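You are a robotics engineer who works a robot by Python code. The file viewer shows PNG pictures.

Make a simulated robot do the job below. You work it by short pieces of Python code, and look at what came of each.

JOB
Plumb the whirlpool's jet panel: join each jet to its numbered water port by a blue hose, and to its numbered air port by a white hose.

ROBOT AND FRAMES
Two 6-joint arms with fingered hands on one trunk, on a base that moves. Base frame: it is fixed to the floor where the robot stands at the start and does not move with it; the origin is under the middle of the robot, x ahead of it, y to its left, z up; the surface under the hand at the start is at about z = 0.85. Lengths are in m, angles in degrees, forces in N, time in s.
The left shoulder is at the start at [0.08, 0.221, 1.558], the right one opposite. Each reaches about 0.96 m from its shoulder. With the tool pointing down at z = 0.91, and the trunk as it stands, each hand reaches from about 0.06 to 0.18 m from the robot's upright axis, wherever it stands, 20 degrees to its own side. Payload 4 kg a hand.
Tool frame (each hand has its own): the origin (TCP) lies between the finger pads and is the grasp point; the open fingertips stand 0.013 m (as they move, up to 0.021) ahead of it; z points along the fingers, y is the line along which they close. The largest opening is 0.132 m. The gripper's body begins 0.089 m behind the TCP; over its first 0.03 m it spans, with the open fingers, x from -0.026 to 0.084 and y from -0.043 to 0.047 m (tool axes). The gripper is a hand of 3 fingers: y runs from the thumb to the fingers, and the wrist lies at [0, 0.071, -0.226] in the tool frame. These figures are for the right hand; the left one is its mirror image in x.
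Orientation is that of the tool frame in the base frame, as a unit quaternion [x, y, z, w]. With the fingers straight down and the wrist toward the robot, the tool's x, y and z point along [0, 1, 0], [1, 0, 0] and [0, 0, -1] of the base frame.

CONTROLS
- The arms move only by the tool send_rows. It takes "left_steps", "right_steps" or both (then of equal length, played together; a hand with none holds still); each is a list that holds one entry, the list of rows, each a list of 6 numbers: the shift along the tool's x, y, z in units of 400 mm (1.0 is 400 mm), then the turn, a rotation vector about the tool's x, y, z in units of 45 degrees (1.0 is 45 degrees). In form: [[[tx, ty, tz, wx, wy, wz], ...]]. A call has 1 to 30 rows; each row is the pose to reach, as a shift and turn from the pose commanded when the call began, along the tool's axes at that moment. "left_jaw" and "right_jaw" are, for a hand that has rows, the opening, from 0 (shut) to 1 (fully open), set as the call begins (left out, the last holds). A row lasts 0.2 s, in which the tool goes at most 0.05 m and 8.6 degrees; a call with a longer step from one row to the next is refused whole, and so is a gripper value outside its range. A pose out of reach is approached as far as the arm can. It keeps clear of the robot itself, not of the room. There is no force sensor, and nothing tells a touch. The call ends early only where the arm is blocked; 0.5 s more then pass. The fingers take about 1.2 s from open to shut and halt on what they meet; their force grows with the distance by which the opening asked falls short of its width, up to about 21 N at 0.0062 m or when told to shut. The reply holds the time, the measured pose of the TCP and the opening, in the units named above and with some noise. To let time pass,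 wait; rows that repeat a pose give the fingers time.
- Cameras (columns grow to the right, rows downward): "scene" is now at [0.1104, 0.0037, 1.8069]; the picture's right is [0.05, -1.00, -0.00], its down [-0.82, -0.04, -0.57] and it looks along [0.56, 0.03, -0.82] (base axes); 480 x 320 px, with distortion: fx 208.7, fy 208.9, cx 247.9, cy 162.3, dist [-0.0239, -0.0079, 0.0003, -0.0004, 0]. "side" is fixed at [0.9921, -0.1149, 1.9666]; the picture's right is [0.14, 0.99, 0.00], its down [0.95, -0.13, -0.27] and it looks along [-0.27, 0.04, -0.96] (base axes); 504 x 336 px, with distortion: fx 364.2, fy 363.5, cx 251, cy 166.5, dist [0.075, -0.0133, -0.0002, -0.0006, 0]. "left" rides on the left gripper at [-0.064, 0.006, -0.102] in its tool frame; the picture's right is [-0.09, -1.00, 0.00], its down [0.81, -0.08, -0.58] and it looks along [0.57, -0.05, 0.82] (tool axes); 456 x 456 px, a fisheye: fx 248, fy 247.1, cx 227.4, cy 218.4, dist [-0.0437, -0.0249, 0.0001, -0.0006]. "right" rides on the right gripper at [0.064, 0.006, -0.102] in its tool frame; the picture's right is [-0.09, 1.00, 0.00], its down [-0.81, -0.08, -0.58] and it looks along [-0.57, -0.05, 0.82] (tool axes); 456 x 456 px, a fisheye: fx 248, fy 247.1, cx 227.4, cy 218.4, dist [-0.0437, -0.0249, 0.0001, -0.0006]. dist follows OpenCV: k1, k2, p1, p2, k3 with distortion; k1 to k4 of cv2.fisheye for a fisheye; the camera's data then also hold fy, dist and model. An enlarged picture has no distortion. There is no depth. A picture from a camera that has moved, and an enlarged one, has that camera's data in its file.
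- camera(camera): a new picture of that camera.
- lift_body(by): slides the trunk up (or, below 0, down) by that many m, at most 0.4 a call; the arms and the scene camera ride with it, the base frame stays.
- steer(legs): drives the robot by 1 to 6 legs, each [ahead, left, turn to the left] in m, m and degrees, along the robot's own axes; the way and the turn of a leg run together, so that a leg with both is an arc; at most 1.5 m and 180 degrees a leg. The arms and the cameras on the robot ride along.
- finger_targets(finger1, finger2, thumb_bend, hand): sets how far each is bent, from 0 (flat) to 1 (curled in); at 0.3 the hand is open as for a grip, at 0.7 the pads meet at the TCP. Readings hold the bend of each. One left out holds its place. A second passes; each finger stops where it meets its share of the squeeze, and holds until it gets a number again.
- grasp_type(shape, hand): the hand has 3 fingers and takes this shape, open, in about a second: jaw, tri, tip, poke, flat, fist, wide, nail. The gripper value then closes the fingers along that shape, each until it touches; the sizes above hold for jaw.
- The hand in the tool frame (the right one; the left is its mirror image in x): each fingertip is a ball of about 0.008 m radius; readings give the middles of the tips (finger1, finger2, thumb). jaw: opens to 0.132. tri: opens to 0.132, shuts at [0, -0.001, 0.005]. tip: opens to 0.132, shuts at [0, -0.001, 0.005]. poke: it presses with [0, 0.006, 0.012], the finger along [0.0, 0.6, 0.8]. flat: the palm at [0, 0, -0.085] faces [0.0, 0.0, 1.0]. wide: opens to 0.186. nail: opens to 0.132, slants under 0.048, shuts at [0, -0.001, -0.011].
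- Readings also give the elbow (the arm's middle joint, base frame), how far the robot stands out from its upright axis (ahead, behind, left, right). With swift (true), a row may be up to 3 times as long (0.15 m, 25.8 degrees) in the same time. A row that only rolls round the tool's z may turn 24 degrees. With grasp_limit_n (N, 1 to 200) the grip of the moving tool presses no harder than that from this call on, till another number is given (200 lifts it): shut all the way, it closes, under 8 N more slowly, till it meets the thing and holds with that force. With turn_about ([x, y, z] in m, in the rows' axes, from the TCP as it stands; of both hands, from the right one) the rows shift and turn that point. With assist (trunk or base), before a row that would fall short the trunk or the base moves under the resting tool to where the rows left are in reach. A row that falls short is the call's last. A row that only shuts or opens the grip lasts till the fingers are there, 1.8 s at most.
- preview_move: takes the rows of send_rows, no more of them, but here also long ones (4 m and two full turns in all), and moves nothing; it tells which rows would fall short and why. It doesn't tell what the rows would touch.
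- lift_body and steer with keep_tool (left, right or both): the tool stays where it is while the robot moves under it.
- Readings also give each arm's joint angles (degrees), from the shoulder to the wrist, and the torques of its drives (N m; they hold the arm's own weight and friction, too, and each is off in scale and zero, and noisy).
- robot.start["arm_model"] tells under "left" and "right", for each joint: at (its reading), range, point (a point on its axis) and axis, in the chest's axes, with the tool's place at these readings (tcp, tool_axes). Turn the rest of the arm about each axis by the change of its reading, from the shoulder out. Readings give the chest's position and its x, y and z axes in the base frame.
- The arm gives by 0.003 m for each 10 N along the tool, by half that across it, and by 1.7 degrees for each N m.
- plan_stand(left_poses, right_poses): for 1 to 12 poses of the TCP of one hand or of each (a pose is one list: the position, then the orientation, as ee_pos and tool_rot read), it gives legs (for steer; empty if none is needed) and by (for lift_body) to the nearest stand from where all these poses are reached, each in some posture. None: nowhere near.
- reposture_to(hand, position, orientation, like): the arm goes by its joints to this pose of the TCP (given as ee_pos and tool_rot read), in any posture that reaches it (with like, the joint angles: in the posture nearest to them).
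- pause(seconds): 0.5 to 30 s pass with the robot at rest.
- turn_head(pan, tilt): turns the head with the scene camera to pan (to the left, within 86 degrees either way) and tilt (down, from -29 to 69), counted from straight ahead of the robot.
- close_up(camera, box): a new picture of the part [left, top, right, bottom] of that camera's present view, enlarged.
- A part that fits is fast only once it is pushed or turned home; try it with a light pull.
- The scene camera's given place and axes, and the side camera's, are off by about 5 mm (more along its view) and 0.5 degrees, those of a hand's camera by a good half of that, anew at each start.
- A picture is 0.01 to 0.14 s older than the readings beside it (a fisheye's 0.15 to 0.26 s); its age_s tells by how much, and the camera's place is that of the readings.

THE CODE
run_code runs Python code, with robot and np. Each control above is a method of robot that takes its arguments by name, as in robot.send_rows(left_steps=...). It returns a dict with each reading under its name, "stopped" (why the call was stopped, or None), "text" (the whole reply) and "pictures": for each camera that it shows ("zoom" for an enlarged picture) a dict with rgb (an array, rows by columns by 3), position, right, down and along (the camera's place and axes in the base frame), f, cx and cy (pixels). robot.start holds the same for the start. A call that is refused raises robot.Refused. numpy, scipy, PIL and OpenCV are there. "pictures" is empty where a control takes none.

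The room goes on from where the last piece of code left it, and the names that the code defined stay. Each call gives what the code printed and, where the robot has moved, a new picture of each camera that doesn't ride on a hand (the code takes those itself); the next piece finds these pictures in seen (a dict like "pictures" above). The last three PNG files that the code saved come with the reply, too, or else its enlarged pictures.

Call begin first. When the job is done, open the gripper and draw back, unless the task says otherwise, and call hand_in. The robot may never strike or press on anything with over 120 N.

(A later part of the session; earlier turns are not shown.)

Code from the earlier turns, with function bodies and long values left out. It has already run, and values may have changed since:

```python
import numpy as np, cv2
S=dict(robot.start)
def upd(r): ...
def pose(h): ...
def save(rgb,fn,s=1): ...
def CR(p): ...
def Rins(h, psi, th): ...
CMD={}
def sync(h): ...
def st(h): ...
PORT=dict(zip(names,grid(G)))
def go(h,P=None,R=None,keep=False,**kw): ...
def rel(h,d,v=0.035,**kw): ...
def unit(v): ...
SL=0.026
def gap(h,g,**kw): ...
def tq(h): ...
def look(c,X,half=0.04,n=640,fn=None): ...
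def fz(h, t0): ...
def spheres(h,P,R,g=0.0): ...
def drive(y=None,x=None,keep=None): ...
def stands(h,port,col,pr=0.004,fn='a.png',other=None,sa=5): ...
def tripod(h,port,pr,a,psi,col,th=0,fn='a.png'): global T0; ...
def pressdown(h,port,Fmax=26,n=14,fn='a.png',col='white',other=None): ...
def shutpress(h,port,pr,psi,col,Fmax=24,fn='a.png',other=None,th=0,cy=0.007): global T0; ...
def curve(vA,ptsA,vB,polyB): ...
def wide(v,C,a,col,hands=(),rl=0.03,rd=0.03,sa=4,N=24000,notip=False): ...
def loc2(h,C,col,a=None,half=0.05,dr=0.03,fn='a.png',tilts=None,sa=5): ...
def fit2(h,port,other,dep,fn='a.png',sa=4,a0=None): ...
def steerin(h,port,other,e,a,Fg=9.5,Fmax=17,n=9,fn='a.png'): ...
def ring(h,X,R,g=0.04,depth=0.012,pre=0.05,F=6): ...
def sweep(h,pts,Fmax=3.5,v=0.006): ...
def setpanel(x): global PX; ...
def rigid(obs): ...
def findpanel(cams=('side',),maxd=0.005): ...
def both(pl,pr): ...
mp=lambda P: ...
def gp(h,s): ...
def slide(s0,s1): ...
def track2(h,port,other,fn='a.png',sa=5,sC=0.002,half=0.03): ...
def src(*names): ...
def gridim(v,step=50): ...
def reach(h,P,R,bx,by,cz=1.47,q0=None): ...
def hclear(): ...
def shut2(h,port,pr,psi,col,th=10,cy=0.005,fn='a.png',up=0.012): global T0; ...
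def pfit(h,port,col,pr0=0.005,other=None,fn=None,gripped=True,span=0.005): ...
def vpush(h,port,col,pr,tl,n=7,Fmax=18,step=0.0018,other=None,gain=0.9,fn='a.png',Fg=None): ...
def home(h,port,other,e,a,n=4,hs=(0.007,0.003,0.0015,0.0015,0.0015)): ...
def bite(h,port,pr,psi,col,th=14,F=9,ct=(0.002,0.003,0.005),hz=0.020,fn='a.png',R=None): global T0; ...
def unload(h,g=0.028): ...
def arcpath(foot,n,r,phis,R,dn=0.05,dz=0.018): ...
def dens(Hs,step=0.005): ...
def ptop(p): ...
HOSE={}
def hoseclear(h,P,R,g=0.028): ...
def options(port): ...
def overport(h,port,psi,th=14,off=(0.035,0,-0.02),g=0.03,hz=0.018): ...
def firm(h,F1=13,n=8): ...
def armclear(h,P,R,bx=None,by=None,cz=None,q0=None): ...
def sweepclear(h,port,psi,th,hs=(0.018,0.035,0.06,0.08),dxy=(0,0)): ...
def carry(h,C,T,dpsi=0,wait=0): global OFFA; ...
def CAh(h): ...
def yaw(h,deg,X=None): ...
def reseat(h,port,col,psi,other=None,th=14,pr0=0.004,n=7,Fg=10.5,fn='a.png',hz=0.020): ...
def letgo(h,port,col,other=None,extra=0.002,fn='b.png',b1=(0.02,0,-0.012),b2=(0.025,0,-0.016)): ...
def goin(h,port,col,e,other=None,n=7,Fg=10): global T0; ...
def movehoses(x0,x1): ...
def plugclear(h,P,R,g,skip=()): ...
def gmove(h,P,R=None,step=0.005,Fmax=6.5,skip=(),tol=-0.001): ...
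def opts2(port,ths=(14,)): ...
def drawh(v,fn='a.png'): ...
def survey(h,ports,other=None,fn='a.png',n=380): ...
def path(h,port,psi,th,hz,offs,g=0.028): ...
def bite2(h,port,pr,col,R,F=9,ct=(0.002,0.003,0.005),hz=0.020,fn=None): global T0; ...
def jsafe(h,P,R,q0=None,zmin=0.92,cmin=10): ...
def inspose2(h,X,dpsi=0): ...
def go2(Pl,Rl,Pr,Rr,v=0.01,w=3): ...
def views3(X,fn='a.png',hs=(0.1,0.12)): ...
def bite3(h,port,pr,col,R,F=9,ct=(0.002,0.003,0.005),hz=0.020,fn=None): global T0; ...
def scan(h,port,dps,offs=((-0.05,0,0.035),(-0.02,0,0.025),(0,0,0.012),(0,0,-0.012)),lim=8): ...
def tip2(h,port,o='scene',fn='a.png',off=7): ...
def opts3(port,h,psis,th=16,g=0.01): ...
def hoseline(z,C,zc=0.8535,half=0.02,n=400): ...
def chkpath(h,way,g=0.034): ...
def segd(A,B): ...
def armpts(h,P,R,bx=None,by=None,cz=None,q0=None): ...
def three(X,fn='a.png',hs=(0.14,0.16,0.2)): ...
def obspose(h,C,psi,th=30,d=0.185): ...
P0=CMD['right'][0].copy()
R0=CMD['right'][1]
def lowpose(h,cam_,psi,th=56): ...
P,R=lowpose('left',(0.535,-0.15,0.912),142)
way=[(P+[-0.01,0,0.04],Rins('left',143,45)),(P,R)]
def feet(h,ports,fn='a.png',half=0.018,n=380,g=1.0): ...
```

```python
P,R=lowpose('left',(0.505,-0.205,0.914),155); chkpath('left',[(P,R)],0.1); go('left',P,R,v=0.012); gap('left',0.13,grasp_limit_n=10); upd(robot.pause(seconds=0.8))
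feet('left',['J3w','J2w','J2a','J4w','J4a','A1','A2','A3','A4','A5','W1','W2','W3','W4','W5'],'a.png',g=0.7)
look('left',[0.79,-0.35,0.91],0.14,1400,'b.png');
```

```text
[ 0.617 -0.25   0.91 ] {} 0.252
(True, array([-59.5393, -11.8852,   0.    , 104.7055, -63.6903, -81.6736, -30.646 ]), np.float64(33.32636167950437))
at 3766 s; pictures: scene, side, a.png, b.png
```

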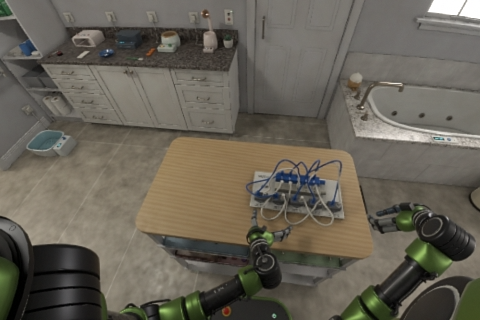

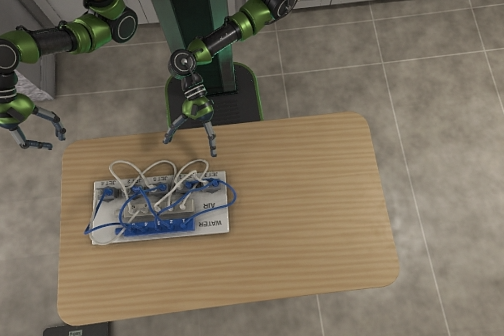

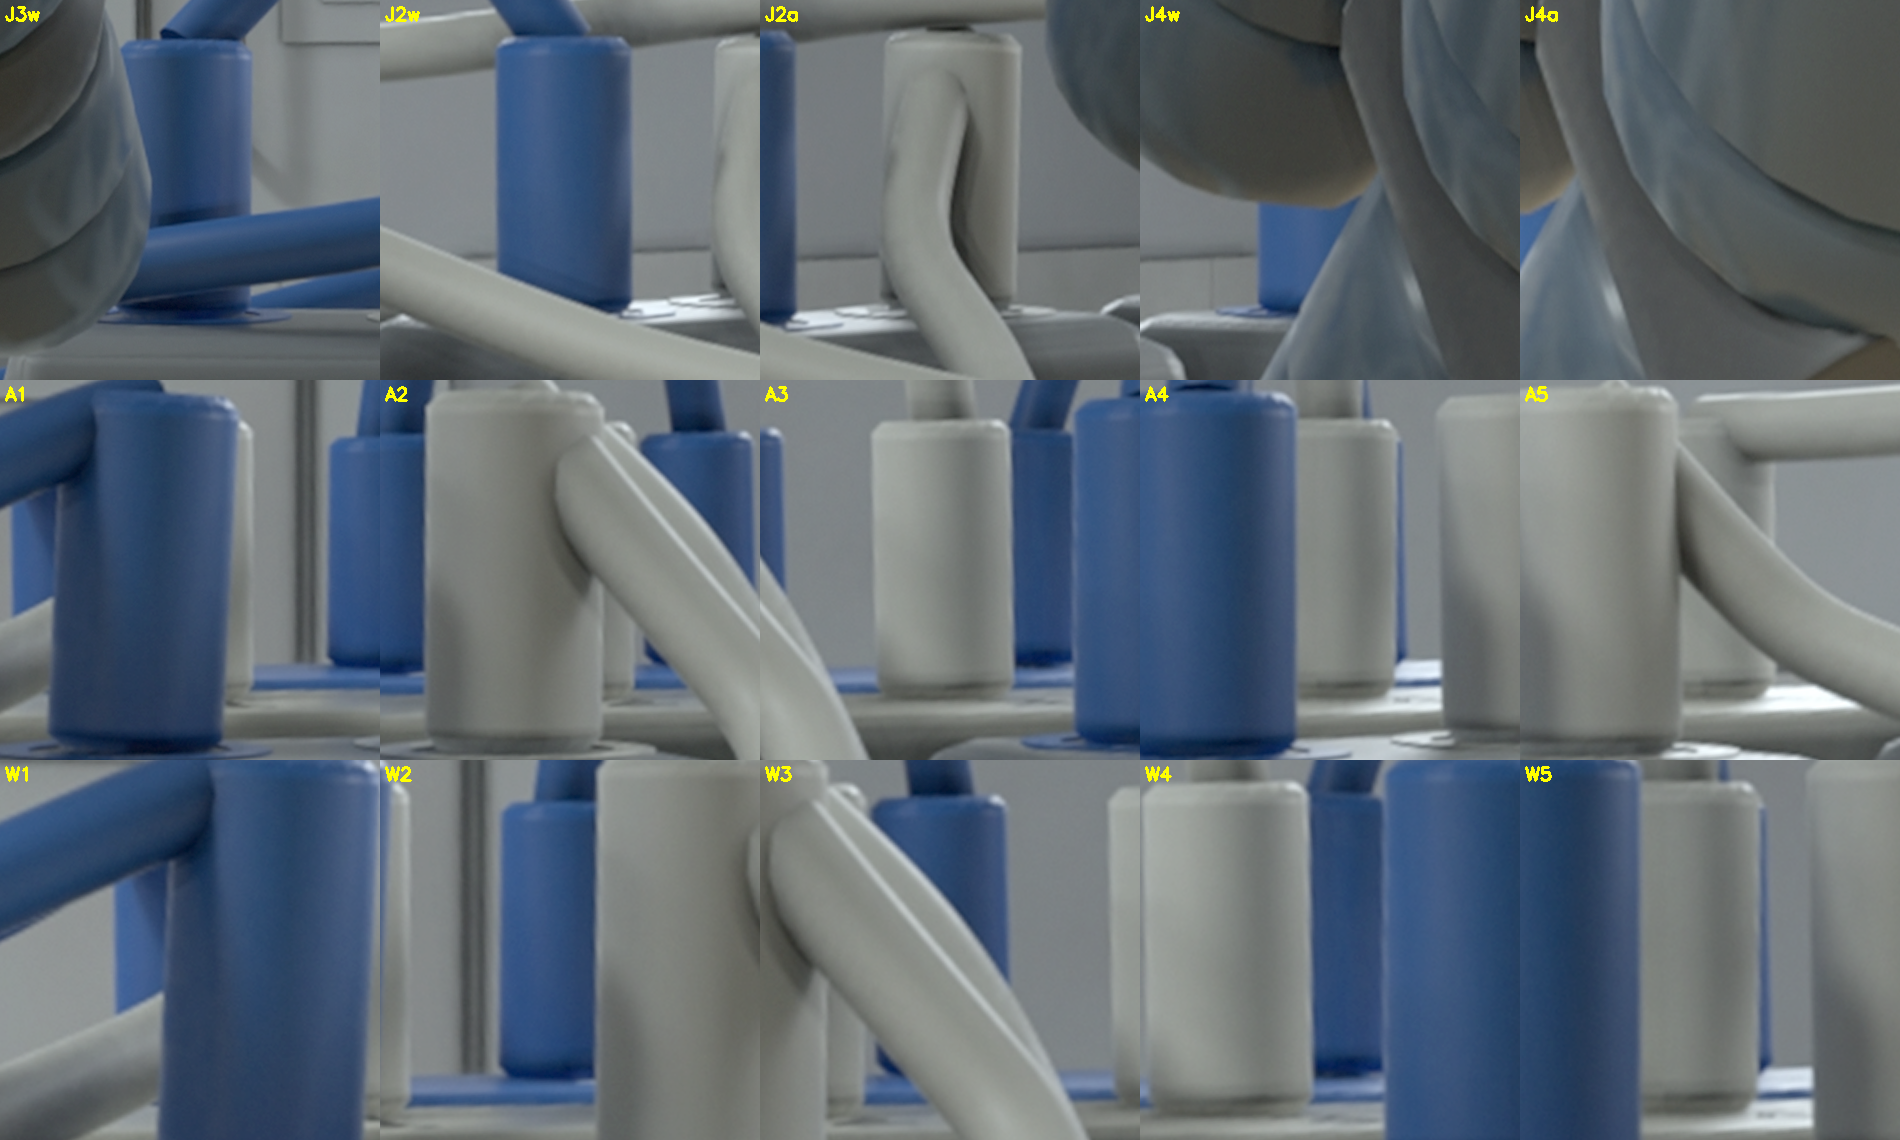

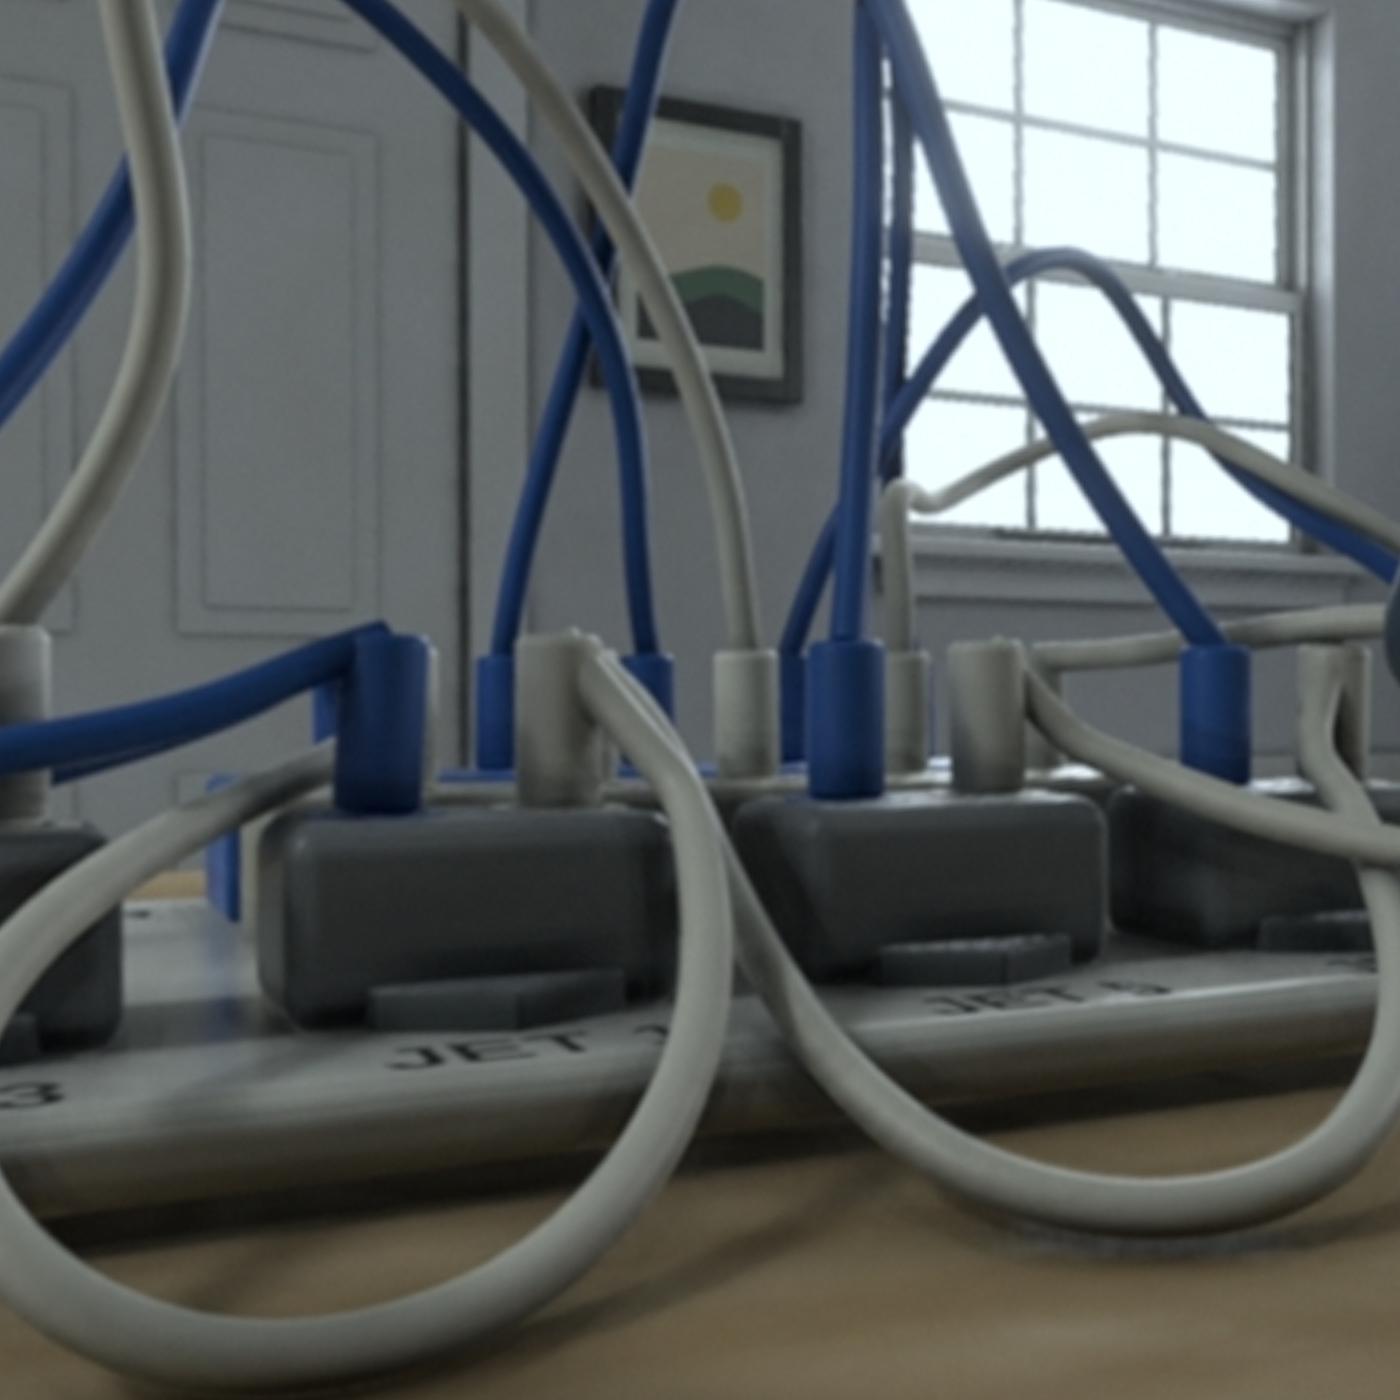

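```python
way=[([0.60,-0.20,0.98],Rins('left',145,45)),([0.62,-0.02,1.06],Rins('left',125,25))]; chkpath('left',way,0.13)
for p_,r_ in way: go('left',p_,r_,v=0.02)
gap('right',0.13,grasp_limit_n=10)
P,R=lowpose('right',(0.485,-0.50,0.914),203); way=[(P+[-0.01,0,0.05],Rins('right',206,45)),(P,R)]; chkpath('right',way,0.13)
for p_,r_ in way: go('right',p_,r_,v=0.012)
upd(robot.pause(seconds=0.8)); st('right')
feet('right',['J5a','J2w','J2a','J4w','J4a','A1','A2','A3','A4','A5','W1','W2','W3','W4','W5'],'a.png',g=0.7)
```

```text
[ 0.6  -0.2   0.98] {} 0.246
[ 0.62 -0.02  1.06] {} 0.279
(True, array([  -2.095 ,   -9.9279,    0.    ,  143.4426,   -7.0559,  -88.0826, -136.9047]), np.float64(3.5574324369851524))
[ 0.588 -0.458  0.96 ] {} 0.304
[ 0.598 -0.458  0.91 ] {} 0.306
(True, array([  20.9475,  -36.7869,    0.    ,  120.9154,   -5.2325,  -19.723 , -107.7441]), np.float64(8.348421866274322))
!! short right 0.0759 10.9 ['time: 3773.5', "right hand out of reach, approached as far as the arm can: row 7 (row 7: the arm would meet the robot's body; short by 0.006 m and 1.0 degrees)", "right joints allow a turn about the tool's z of: [70.0, 0.0]"]
Traceback (most recent call last):
  File "code524", line 5, in <module>
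    for p_,r_ in way: go('right',p_,r_,v=0.012)
                      ~~^^^^^^^^^^^^^^^^^^^^^^^
  File "code17", line 5, in go
    return _go(h,P,R,**kw)
  File "code10", line 8, in go
    if not play(h,ps,jaw,**kw): raise Short('short')
                                ^^^^^^^^^^^^^^^^^^^^
Short: short
at 3774 s; pictures: scene, side
```

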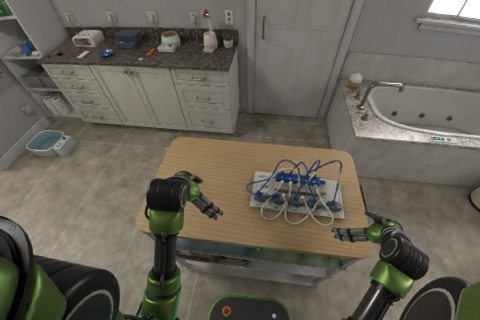

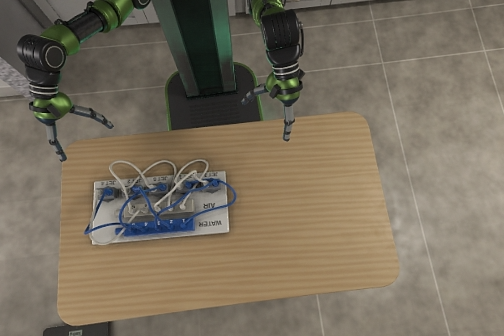

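```python
sync('right'); drive(x=0.085); st('right')
P,R=lowpose('right',(0.485,-0.50,0.914),203); way=[(P+[-0.01,0,0.05],Rins('right',206,45)),(P,R)]; chkpath('right',way,0.13)
for p_,r_ in way: go('right',p_,r_,v=0.012)
upd(robot.pause(seconds=0.8)); st('right')
feet('right',['J5a','J2w','J2a','J4w','J4a','A1','A2','A3','A4','A5','W1','W2','W3','W4','W5'],'a.png',g=0.7)
```

```text
drive None [0.0866, -0.1951, 0.5]
right P [ 0.496  -0.5207  1.0056] err [0. 0. 0.] rot [0. 0. 0.] q [35.1, -24.0, 0.0, 139.3, 12.3, -63.6, -144.6] gap 0.1303
[ 0.588 -0.458  0.96 ] {} 0.313
[ 0.598 -0.458  0.91 ] {} 0.315
(True, array([ 12.5553, -22.0391,   0.    , 112.6725, -20.1005, -27.9193, -91.1071]), np.float64(9.230342625643743))
!! short right 0.1053 9.5 ['time: 3776.5', "right hand out of reach, approached as far as the arm can: row 2 (row 2: the arm would meet the robot's body; short by 0.007 m and 1.0 degrees)", "right joints allow a turn about the tool's z of: [70.0, 0.0]"]
Traceback (most recent call last):
  File "code525", line 3, in <module>
    for p_,r_ in way: go('right',p_,r_,v=0.012)
                      ~~^^^^^^^^^^^^^^^^^^^^^^^
  File "code17", line 5, in go
    return _go(h,P,R,**kw)
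  File "code10", line 8, in go
    if not play(h,ps,jaw,**kw): raise Short('short')
                                ^^^^^^^^^^^^^^^^^^^^
Short: short
at 3777 s; pictures: scene, side
```

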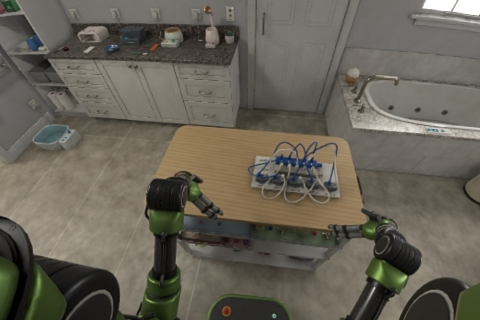

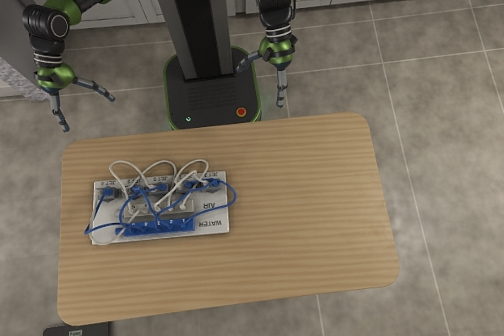

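```python
sync('right'); go('right',[0.595,-0.525,1.0],CMD['right'][1],v=0.02)
P,R=lowpose('right',(0.49,-0.52,0.914),206); way=[(P+[-0.0,0,0.05],Rins('right',208,47)),(P,R)]; chkpath('right',way,0.13)
for p_,r_ in way: go('right',p_,r_,v=0.012)
upd(robot.pause(seconds=0.8)); st('right')
feet('right',['J5a','J2w','J2a','J4w','J4a','A1','A2','A3','A4','A5','W1','W2','W3','W4','W5'],'a.png',g=0.7)
```

```text
[ 0.601 -0.473  0.96 ] {} 0.331
[ 0.601 -0.473  0.91 ] {} 0.333
(True, array([  18.105 ,  -20.6083,    0.    ,  111.7895,   -3.468 ,  -26.7393, -109.6553]), np.float64(21.012377262849355))
right P [ 0.6004 -0.4708  0.9105] err [-0.4003  1.8347  0.4793] rot [-0.3 -0.3  0.1] q [18.0, -21.3, 0.0, 112.4, -3.8, -26.1, -109.4] gap 0.1303
at 3783 s; pictures: scene, side, a.png
```

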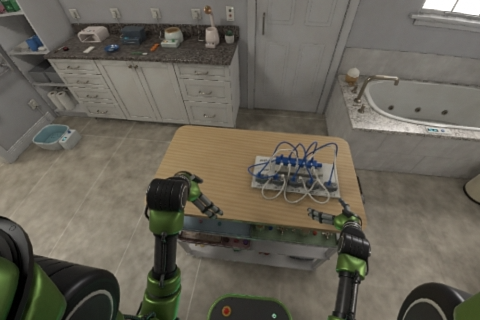

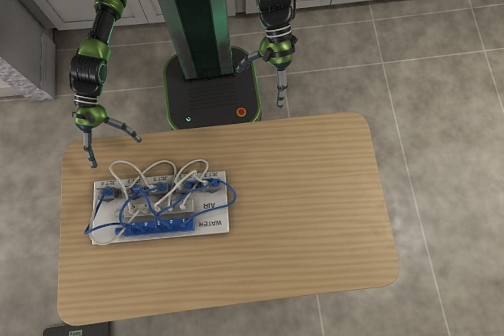

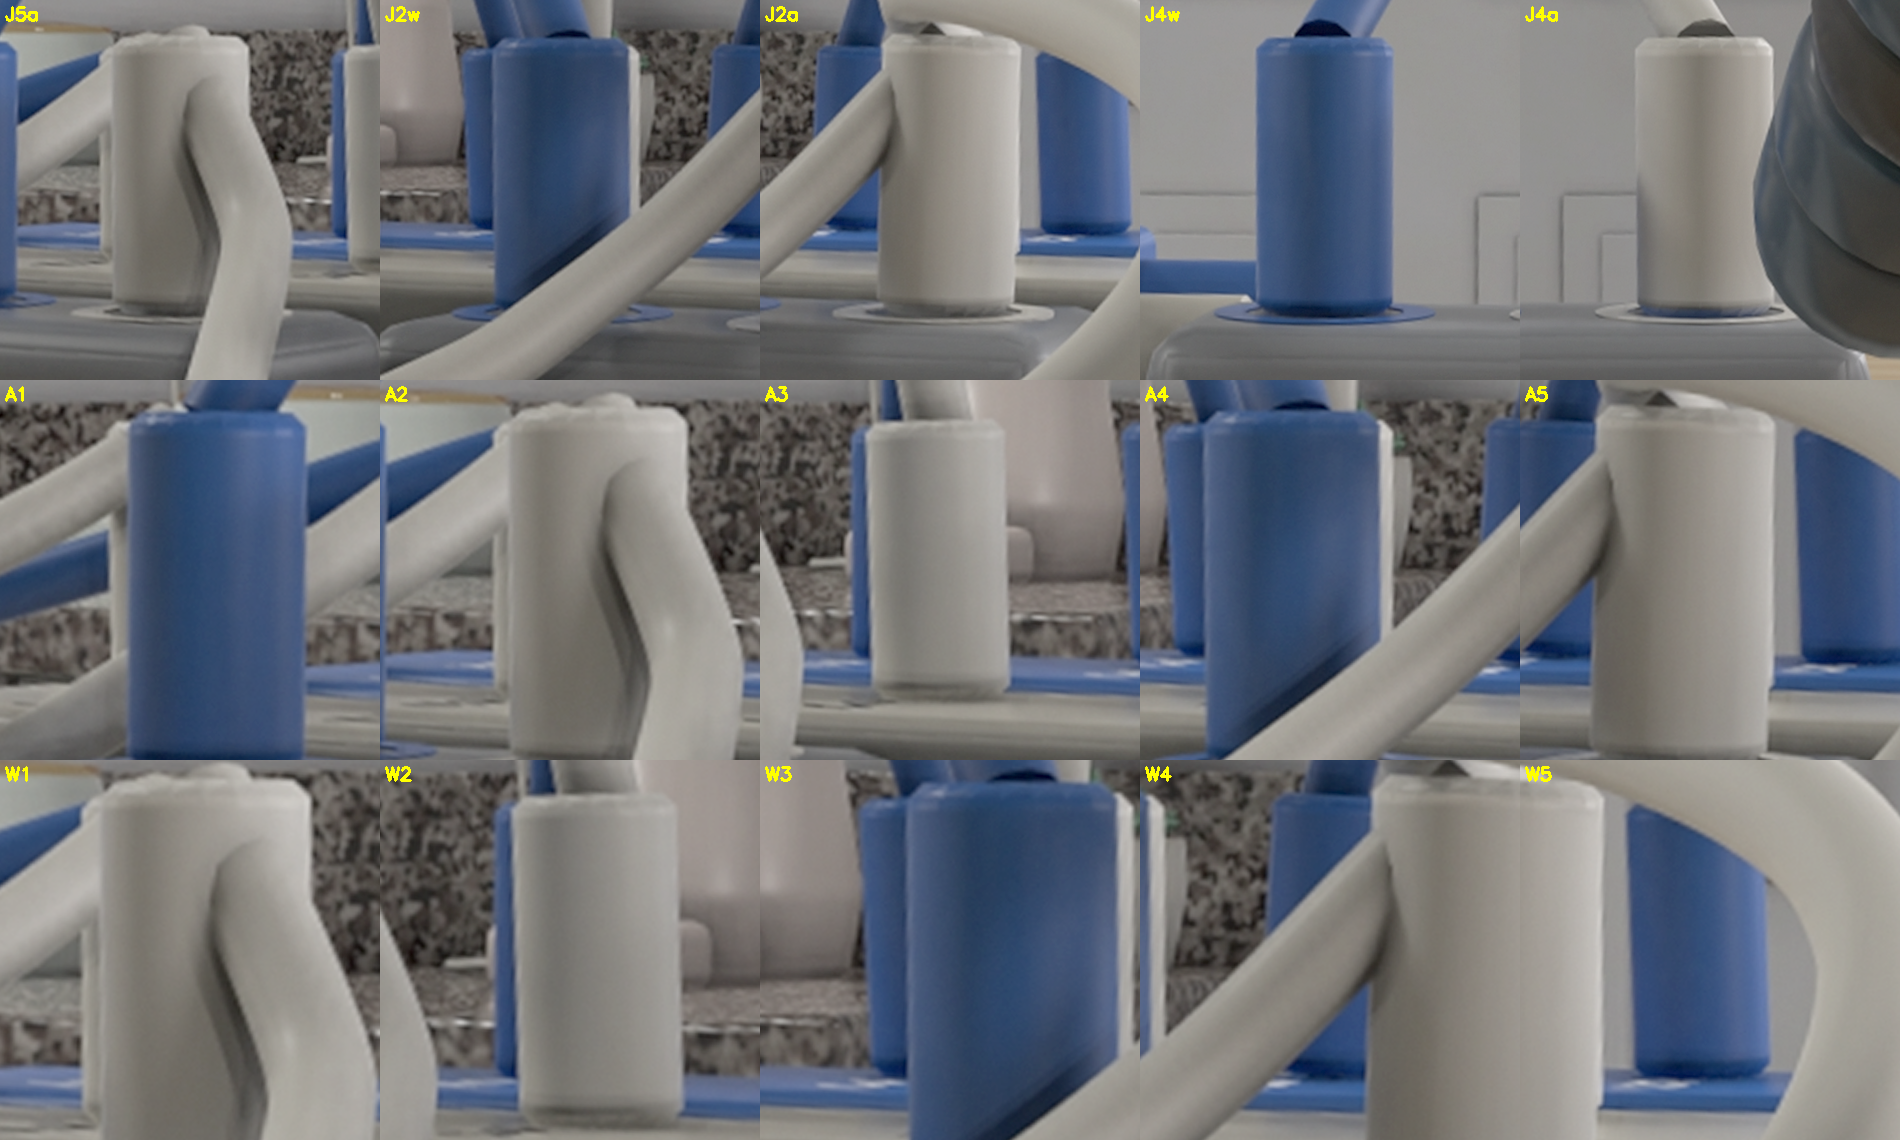

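```python
way=[([0.60,-0.50,0.99],Rins('right',212,42)),([0.58,-0.52,1.10],Rins('right',228,18))]; chkpath('right',way,0.13)
for p_,r_ in way: go('right',p_,r_,v=0.02)
go('left',[0.58,-0.02,1.06],Rins('left',125,25),v=0.02)
drive(x=0.183); st('right'); st('left')
T=np.array(S['right_fingertips']); print(T)
M=(PORT['W3']+PORT['W4'])/2; row=unit(PORT['W3']-PORT['W4']); far=np.array([row[1],-row[0],0]); print(M,far)
Rp=Rins('right',263,0); tm=(T[0]+T[1])/2
def presspose(d,hz): return M+far*d+[0,0,SL+hz]-Rp@tm,Rp
way=[([0.80,-0.42,1.135],Rins('right',250,5)),([0.955,-0.39,1.11],Rp),presspose(0.035,0.02),presspose(0.010,0.016),presspose(0.010,0.006)]
chkpath('right',way,0.13)
for p_,r_ in way: print(armclear('right',np.array(p_),r_,q0=S['right_joint angles']))
```

```text
[ 0.6  -0.5   0.99] {} 0.346
[ 0.58 -0.52  1.1 ] {} 0.352
(True, array([  19.4206,    8.6709,    0.    ,  133.7345,   -1.9986,  -99.3512, -151.4899]), np.float64(13.265521828047838))
drive None [0.185, -0.1943, 0.5]
right P [ 0.6765 -0.5188  1.104 ] err [0. 0. 0.] rot [0. 0. 0.] q [19.7, 8.3, 0.0, 135.2, -1.9, -100.0, -151.7] gap 0.1303
left P [ 0.6756 -0.0189  1.0604] err [0. 0. 0.] rot [0. 0. 0.] q [-1.7, -1.5, 0.0, 135.5, -6.6, -88.5, -137.1] gap 0.1312
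[[ 0.0119  0.0732  0.0058]
 [-0.0117  0.0726  0.005 ]
 [ 0.0002 -0.0737  0.0044]]
[ 0.8473 -0.3846  0.8951] [ 0.9985 -0.0552  0.    ]
[ 0.8   -0.42   1.135] {} 0.318
[ 0.955 -0.39   1.11 ] {} 0.32
[ 0.955 -0.395  0.946] {} 0.364
[ 0.93  -0.394  0.942] {'B4': 7, 'W4': 20, 'B5': 24, 'B3': 7, 'B2': 22, 'plug': 10} 0.347
[ 0.93  -0.394  0.932] {'B4': 2, 'W4': 19, 'B5': 24, 'B3': 2, 'B2': 22, 'plug': 2} 0.345
(True, array([  -2.2455,   36.3311,    0.    ,   60.6738,   -7.4923,  -57.8252, -168.3939]), np.float64(1.1125226327742155))
(array([   1.,   29.,    0.,  111.,   -9., -100., -163.]), np.float64(0.0001), 9, {'B4': 276, 'W3': 232, 'W4': 284, 'L5': 239, 'L2': 274, 'L1': 291, 'B5': 209, 'B3': 263, 'B2': 201, 'B1': 305}, array([ 0.48, -0.41,  1.12]))
(array([  -2.,   48.,    0.,   70.,   -7.,  -79., -171.]), np.float64(0.0), 1, {'B4': 236, 'W3': 198, 'W4': 273, 'L5': 279, 'L2': 290, 'L1': 294, 'B5': 169, 'B3': 213, 'B2': 164, 'B1': 304}, array([ 0.57, -0.4 ,  1.21]))
(array([  -2.,   42.,    0.,   54.,   -7.,  -56., -168.]), np.float64(0.0), 4, {'B4': 122, 'W3': 113, 'W4': 164, 'L5': 207, 'L2': 210, 'L1': 221, 'B5': 58, 'B3': 112, 'B2': 67, 'B1': 219}, array([ 0.54, -0.4 ,  1.18]))
(array([  -2.,   36.,    0.,   62.,   -7.,  -59., -169.]), np.float64(0.0001), 3, {'B4': 118, 'W3': 105, 'W4': 157, 'L5': 198, 'L2': 202, 'L1': 210, 'B5': 50, 'B3': 105, 'B2': 57, 'B1': 213}, array([ 0.52, -0.4 ,  1.15]))
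(array([  -2.,   36.,    0.,   61.,   -7.,  -58., -168.]), np.float64(0.0001), 4, {'B4': 110, 'W3': 98, 'W4': 148, 'L5': 191, 'L2': 194, 'L1': 204, 'B5': 42, 'B3': 98, 'B2': 50, 'B1': 204}, array([ 0.52, -0.4 ,  1.15]))
at 3790 s; pictures: scene, side
```

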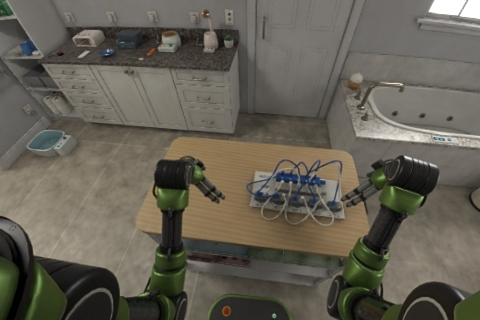

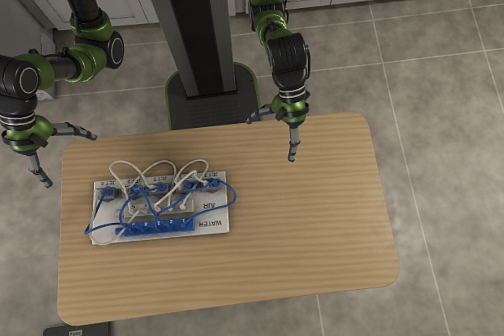

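```python
drive(y=-0.26); st('right')
Rp=Rins('right',265,0)
way=[([0.68,-0.52,1.135],Rins('right',235,12)),([0.80,-0.42,1.135],Rins('right',252,5)),([0.955,-0.39,1.11],Rins('right',262,0)),presspose(0.035,0.02)]
chkpath('right',way,0.13)
for p_,r_ in way: go('right',p_,r_,v=0.02)
st('right')
P,R=lowpose('left',(0.505,-0.215,0.914),155); wl=[([0.62,-0.20,0.98],Rins('left',145,45)),(P,R)]; chkpath('left',wl,0.13)
X=M+[0.012,0,0.03]
save(np.hstack([look('right',X,0.05,640)['rgb'],look('scene',X,0.08,640)['rgb'],look('side',X,0.15,640)['rgb']]),'a.png')
```

```text
drive None [0.1861, -0.2633, 0.4]
right P [ 0.6779 -0.5819  1.1027] err [0. 0. 0.] rot [0. 0. 0.] q [19.6, 8.3, 0.0, 135.2, -1.9, -100.0, -151.7] gap 0.1303
[ 0.68  -0.52   1.135] {} 0.317
[ 0.8   -0.42   1.135] {} 0.26
[ 0.955 -0.39   1.11 ] {} 0.262
[ 0.955 -0.393  0.946] {} 0.316
(True, array([  -7.993 ,   42.8608,    0.    ,   51.5597,  -10.408 ,  -55.7662, -163.6311]), np.float64(5.647607364565985))
right P [ 0.955  -0.3935  0.9465] err [ 0.0777 -0.6821  0.0131] rot [-0.1  0.1 -0.3] q [-8.2, 41.6, 0.0, 54.5, -10.6, -57.5, -163.5] gap 0.1303
[ 0.62 -0.2   0.98] {} 0.29
[ 0.617 -0.26   0.91 ] {} 0.268
(True, array([-53.3309, -18.8235,   0.    , 110.3775, -63.2383, -75.5594, -32.2929]), np.float64(10.741353211867875))
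at 3801 s; pictures: scene, side, a.png
```

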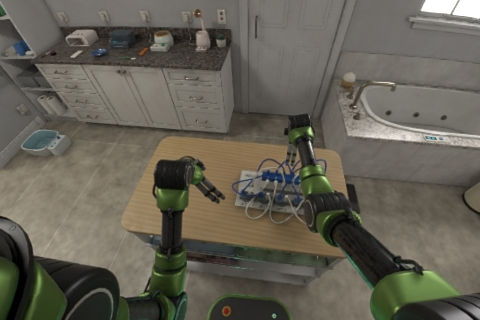

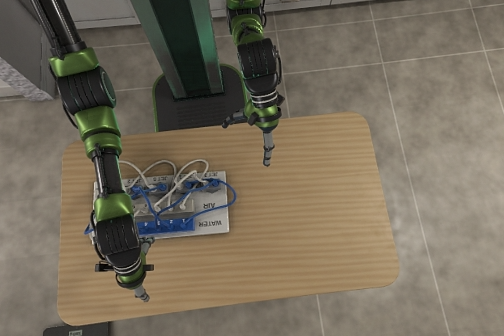

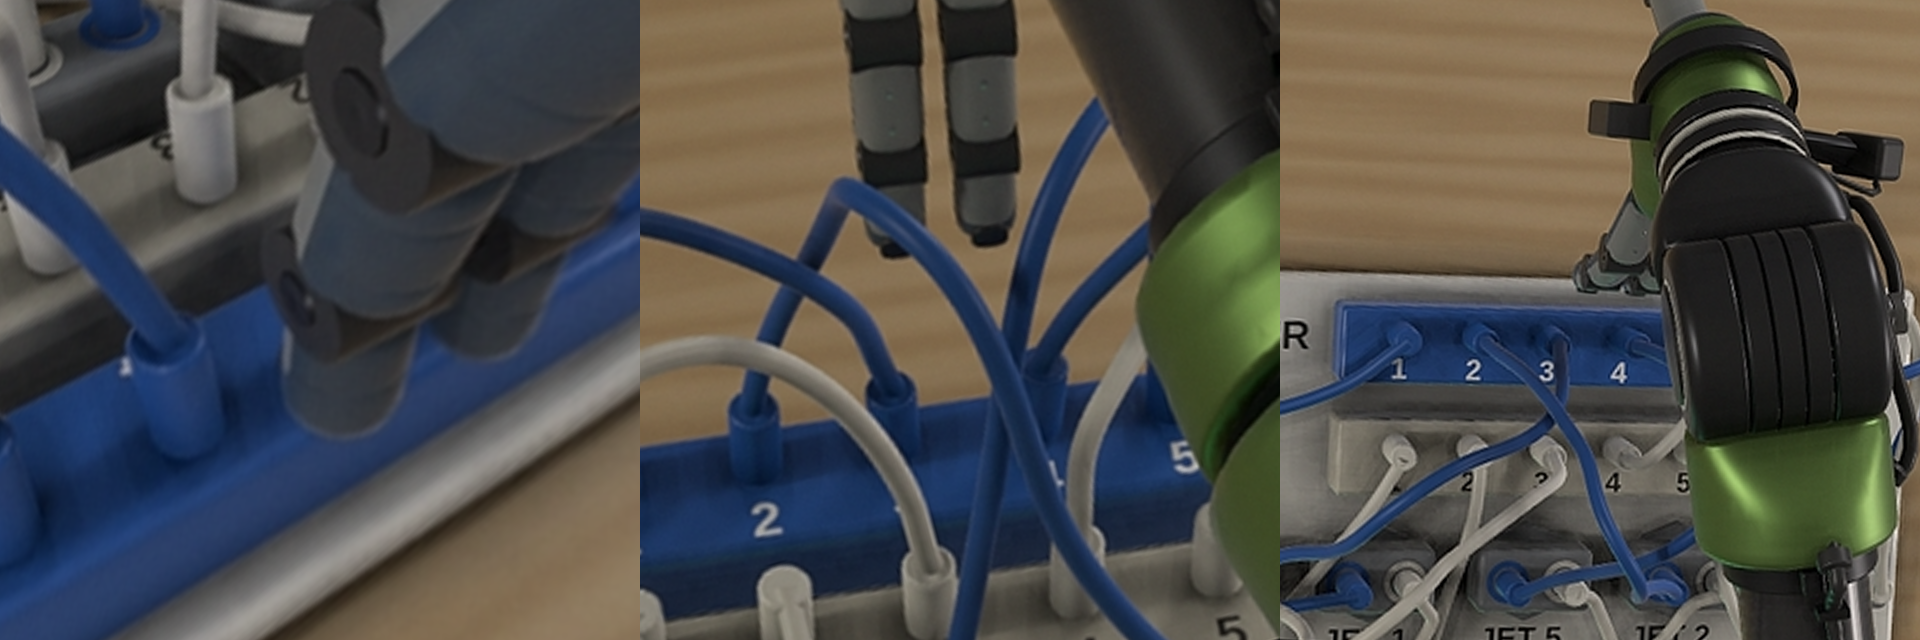

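```python
for p_,r_ in wl: go('left',p_,r_,v=0.015)
T=np.array(S['right_fingertips']); tm=(T[0]+T[1])/2
Ta=tq('right'); gmove('right',*presspose(0.0095,0.016),step=0.005,skip=('W3','W4')); upd(robot.pause(seconds=0.6)); print(fz('right',Ta))
def pview(fn='a.png'):
    P,R=pose('right'); T=np.array(S['right_fingertips']); tips=P+T[:2]@R.T
    for t,p in zip(tips,('W4','W3')): print(p,((t-ptop(p))*1000).round(1),end='  ')
    print(); X=M+[0.005,0,0.026]
    vs=[look('right',X,0.04,640),look('scene',X,0.04,640),look('left',X,0.04,640)]
    ims=[v['rgb'].copy() for v in vs]; ims[2]=(255*(ims[2]/255.)**0.7).astype(np.uint8); save(np.hstack(ims),fn)
pview()
```

```text
[ 0.3 -0.1 -0.2]
W4 [ 9.4  7.2 18.9]  W3 [10.2 -5.3 19.7]
at 3811 s; pictures: scene, side, a.png
```

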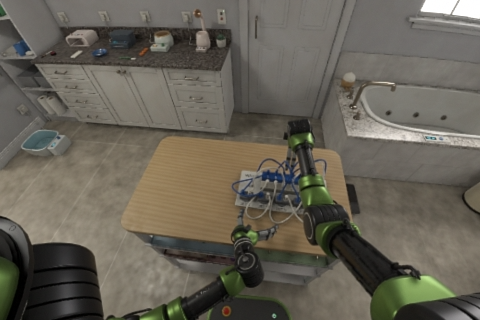

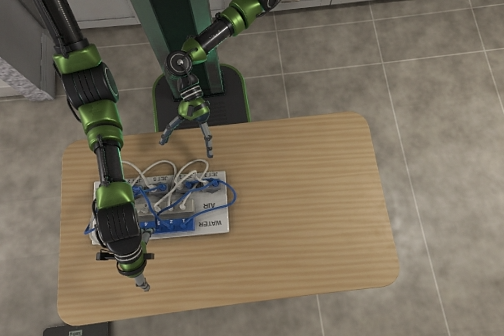

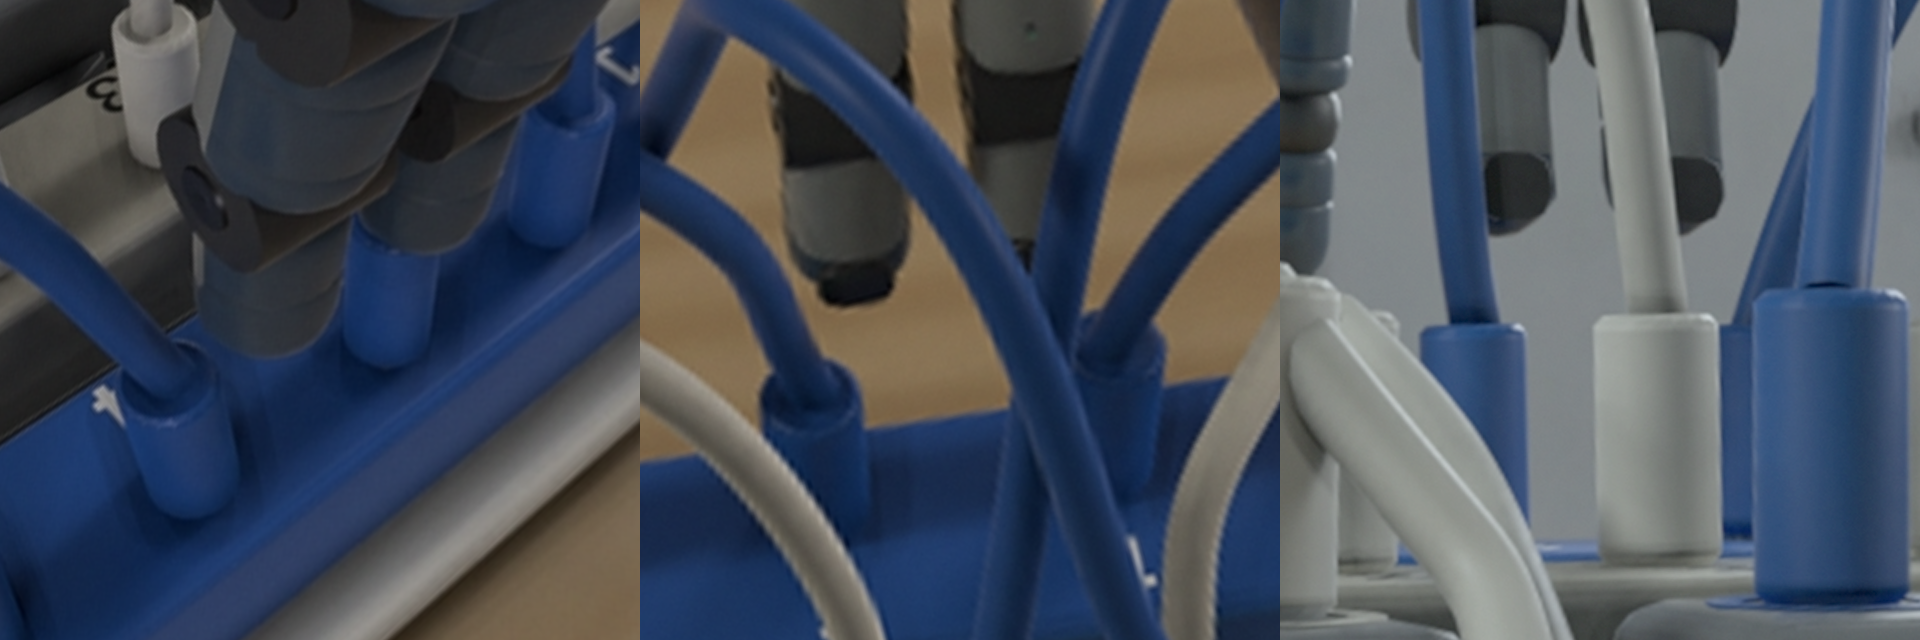

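```python
rel('right',[-0.0025,-0.0015,-0.008],v=0.003); upd(robot.pause(seconds=0.5)); pview('b.png'); T0=tq('right')
for i in range(7):
    rel('right',[0,0,-0.0016],v=0.002); F=fz('right',T0); print(F,((pose('right')[0]-CMD['right'][0])*1000).round(1),(np.array(S['right_fingertips'])*1000).round(0).tolist())
    if F[2]>8: break
pview()
```

```text
W4 [6.1 4.4 9.9]  W3 [ 6.8 -8.1 10.7]  
[-0.5 -0.   0.1] [0.2 1.9 1.5] [[12.0, 73.0, 6.0], [-12.0, 73.0, 5.0], [0.0, -74.0, 4.0]]
[-0.6 -0.1  0.3] [-0.2  0.1  1.8] [[12.0, 73.0, 6.0], [-12.0, 73.0, 5.0], [0.0, -74.0, 4.0]]
[ 0.4 -0.3  1.6] [0.3 0.4 2.5] [[12.0, 73.0, 6.0], [-12.0, 73.0, 5.0], [0.0, -74.0, 4.0]]
[-0.6 -0.7  4.8] [0.6 0.3 2.2] [[12.0, 73.0, 6.0], [-12.0, 74.0, 5.0], [0.0, -74.0, 4.0]]
[ 0.1 -0.4  4.8] [0.8 0.4 3.5] [[12.0, 74.0, 4.0], [-12.0, 74.0, 5.0], [0.0, -74.0, 4.0]]
[-1.1  0.7  7. ] [0.3 1.  4.8] [[12.0, 74.0, 4.0], [-12.0, 74.0, 5.0], [0.0, -74.0, 4.0]]
[-2.6  1.   9.7] [0.3 0.7 6. ] [[12.0, 74.0, 4.0], [-12.0, 74.0, 5.0], [0.0, -74.0, 4.0]]
W4 [6.2 5.2 5.5]  W3 [ 6.5 -6.5  4.7]
at 3816 s; pictures: scene, side, b.png, a.png
```

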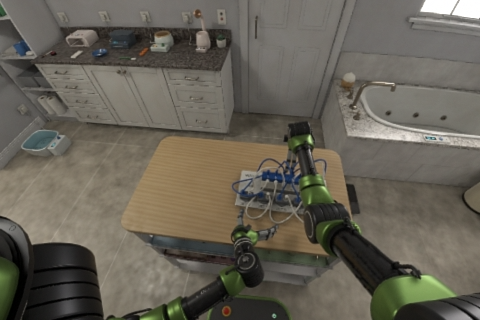

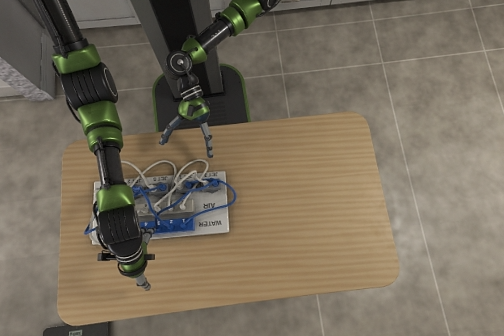

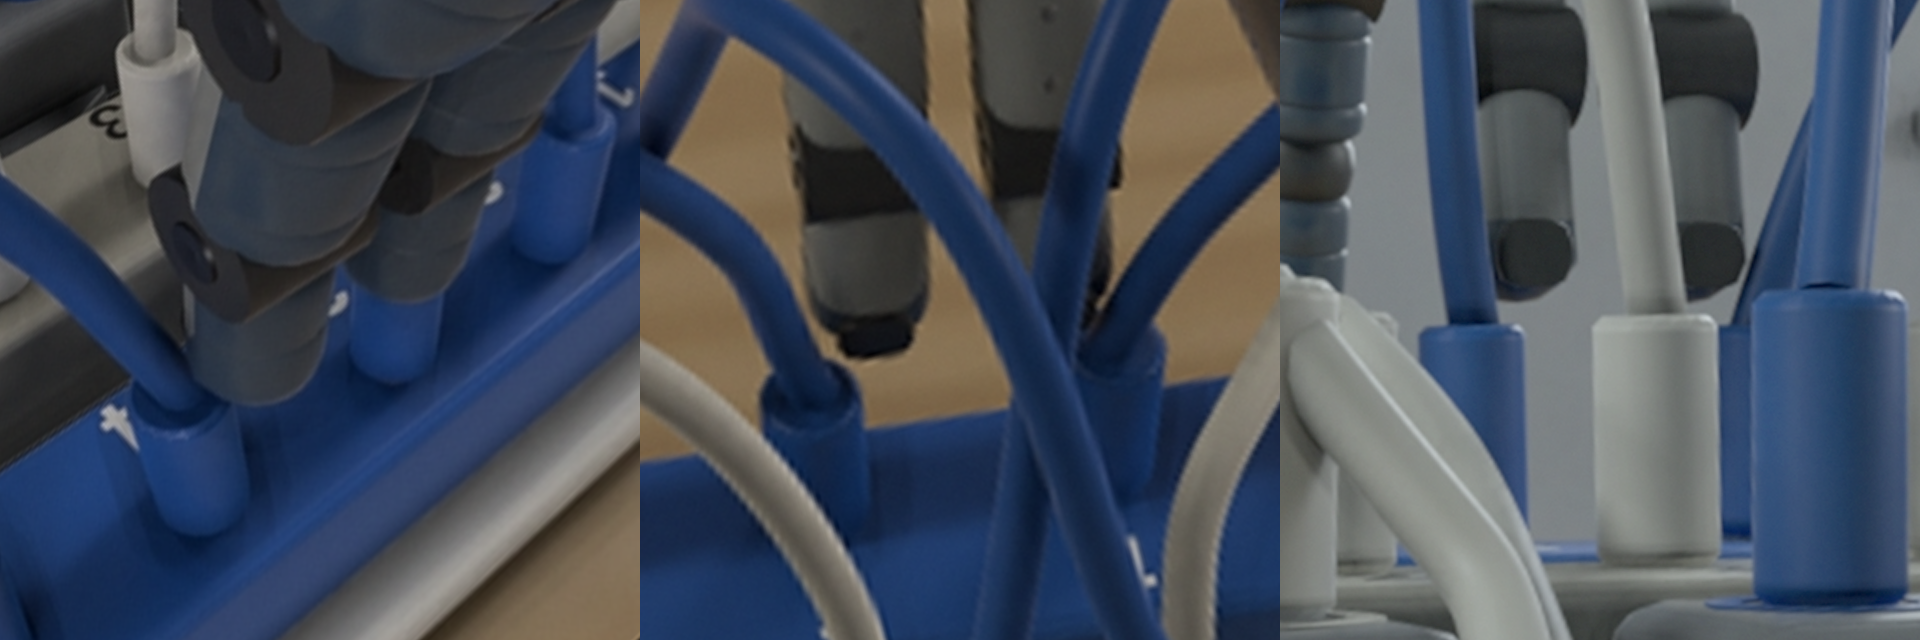

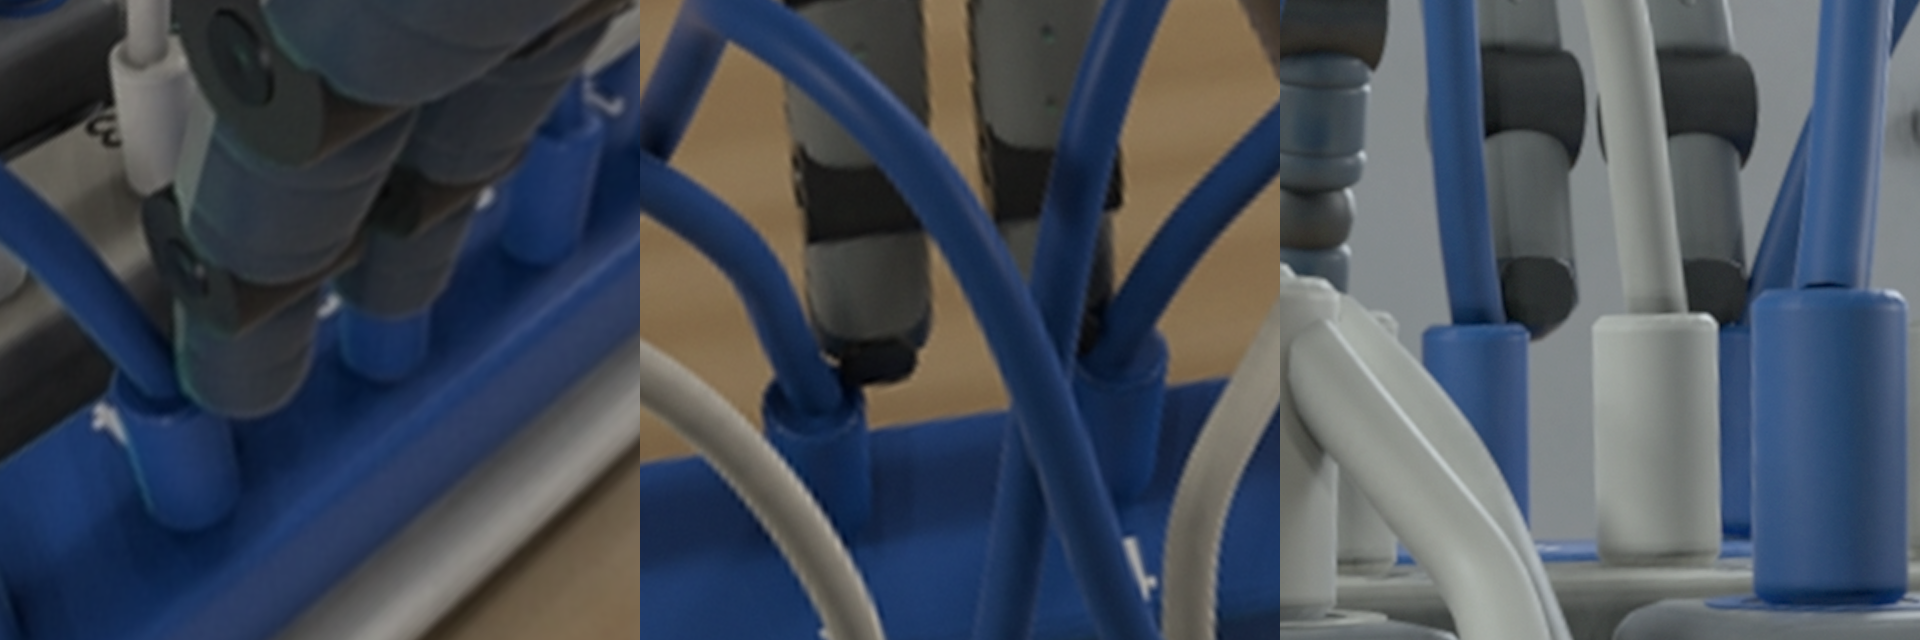

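```python
def tops():
    v=look('left',M+[0.0,0,0.026],0.04,640); return (255*(v['rgb']/255.)**0.7).astype(np.uint8)[200:620,100:560]
ims=[tops()]
for i in range(7):
    rel('right',[0,0,-0.0018],v=0.002); F=fz('right',T0); print(F,((pose('right')[0]-CMD['right'][0])*1000).round(1),(np.array(S['right_fingertips'])*1000).round(0).tolist())
    if i%2: ims.append(tops())
    if F[2]>21 or abs(F[0])>7: break
pview(); ims=ims[:3]+[tops()]; save(np.hstack(ims),'b.png')
```

```text
[-3.6  0.4 11.7] [1.3 0.1 7.8] [[12.0, 75.0, 5.0], [-12.0, 74.0, 6.0], [0.0, -74.0, 4.0]]
[-4.4  0.5 14.7] [1.2 0.2 9.7] [[13.0, 74.0, 5.0], [-12.0, 74.0, 6.0], [0.0, -74.0, 4.0]]
[-6.1  0.8 17.2] [ 1.7 -0.4 10.8] [[13.0, 74.0, 5.0], [-12.0, 75.0, 5.0], [0.0, -74.0, 4.0]]
[-6.8  0.4 19.7] [ 1.8  1.3 11.6] [[12.0, 74.0, 4.0], [-12.0, 74.0, 4.0], [0.0, -74.0, 4.0]]
!! short right 0.0135 2.8 ['time: 3820.4', "right joints allow a turn about the tool's z of: [70.0, 0.0]"]
Traceback (most recent call last):
  File "code531", line 5, in <module>
    rel('right',[0,0,-0.0018],v=0.002); F=fz('right',T0); print(F,((pose('right')[0]-CMD['right'][0])*1000).round(1),(np.array(S['right_fingertips'])*1000).round(0).tolist())
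    ~~~^^^^^^^^^^^^^^^^^^^^^^^^^^^^^^^
  File "code17", line 8, in rel
    def rel(h,d,v=0.035,**kw): return _go(h,CMD[h][0]+np.array(d,float),None,v,**kw)
                                      ~~~^^^^^^^^^^^^^^^^^^^^^^^^^^^^^^^^^^^^^^^^^^^
  File "code10", line 8, in go
    if not play(h,ps,jaw,**kw): raise Short('short')
                                ^^^^^^^^^^^^^^^^^^^^
Short: short
at 3820 s; pictures: scene, side, 9262_zoom.png, 9266_zoom.png, 9270_zoom.png
```

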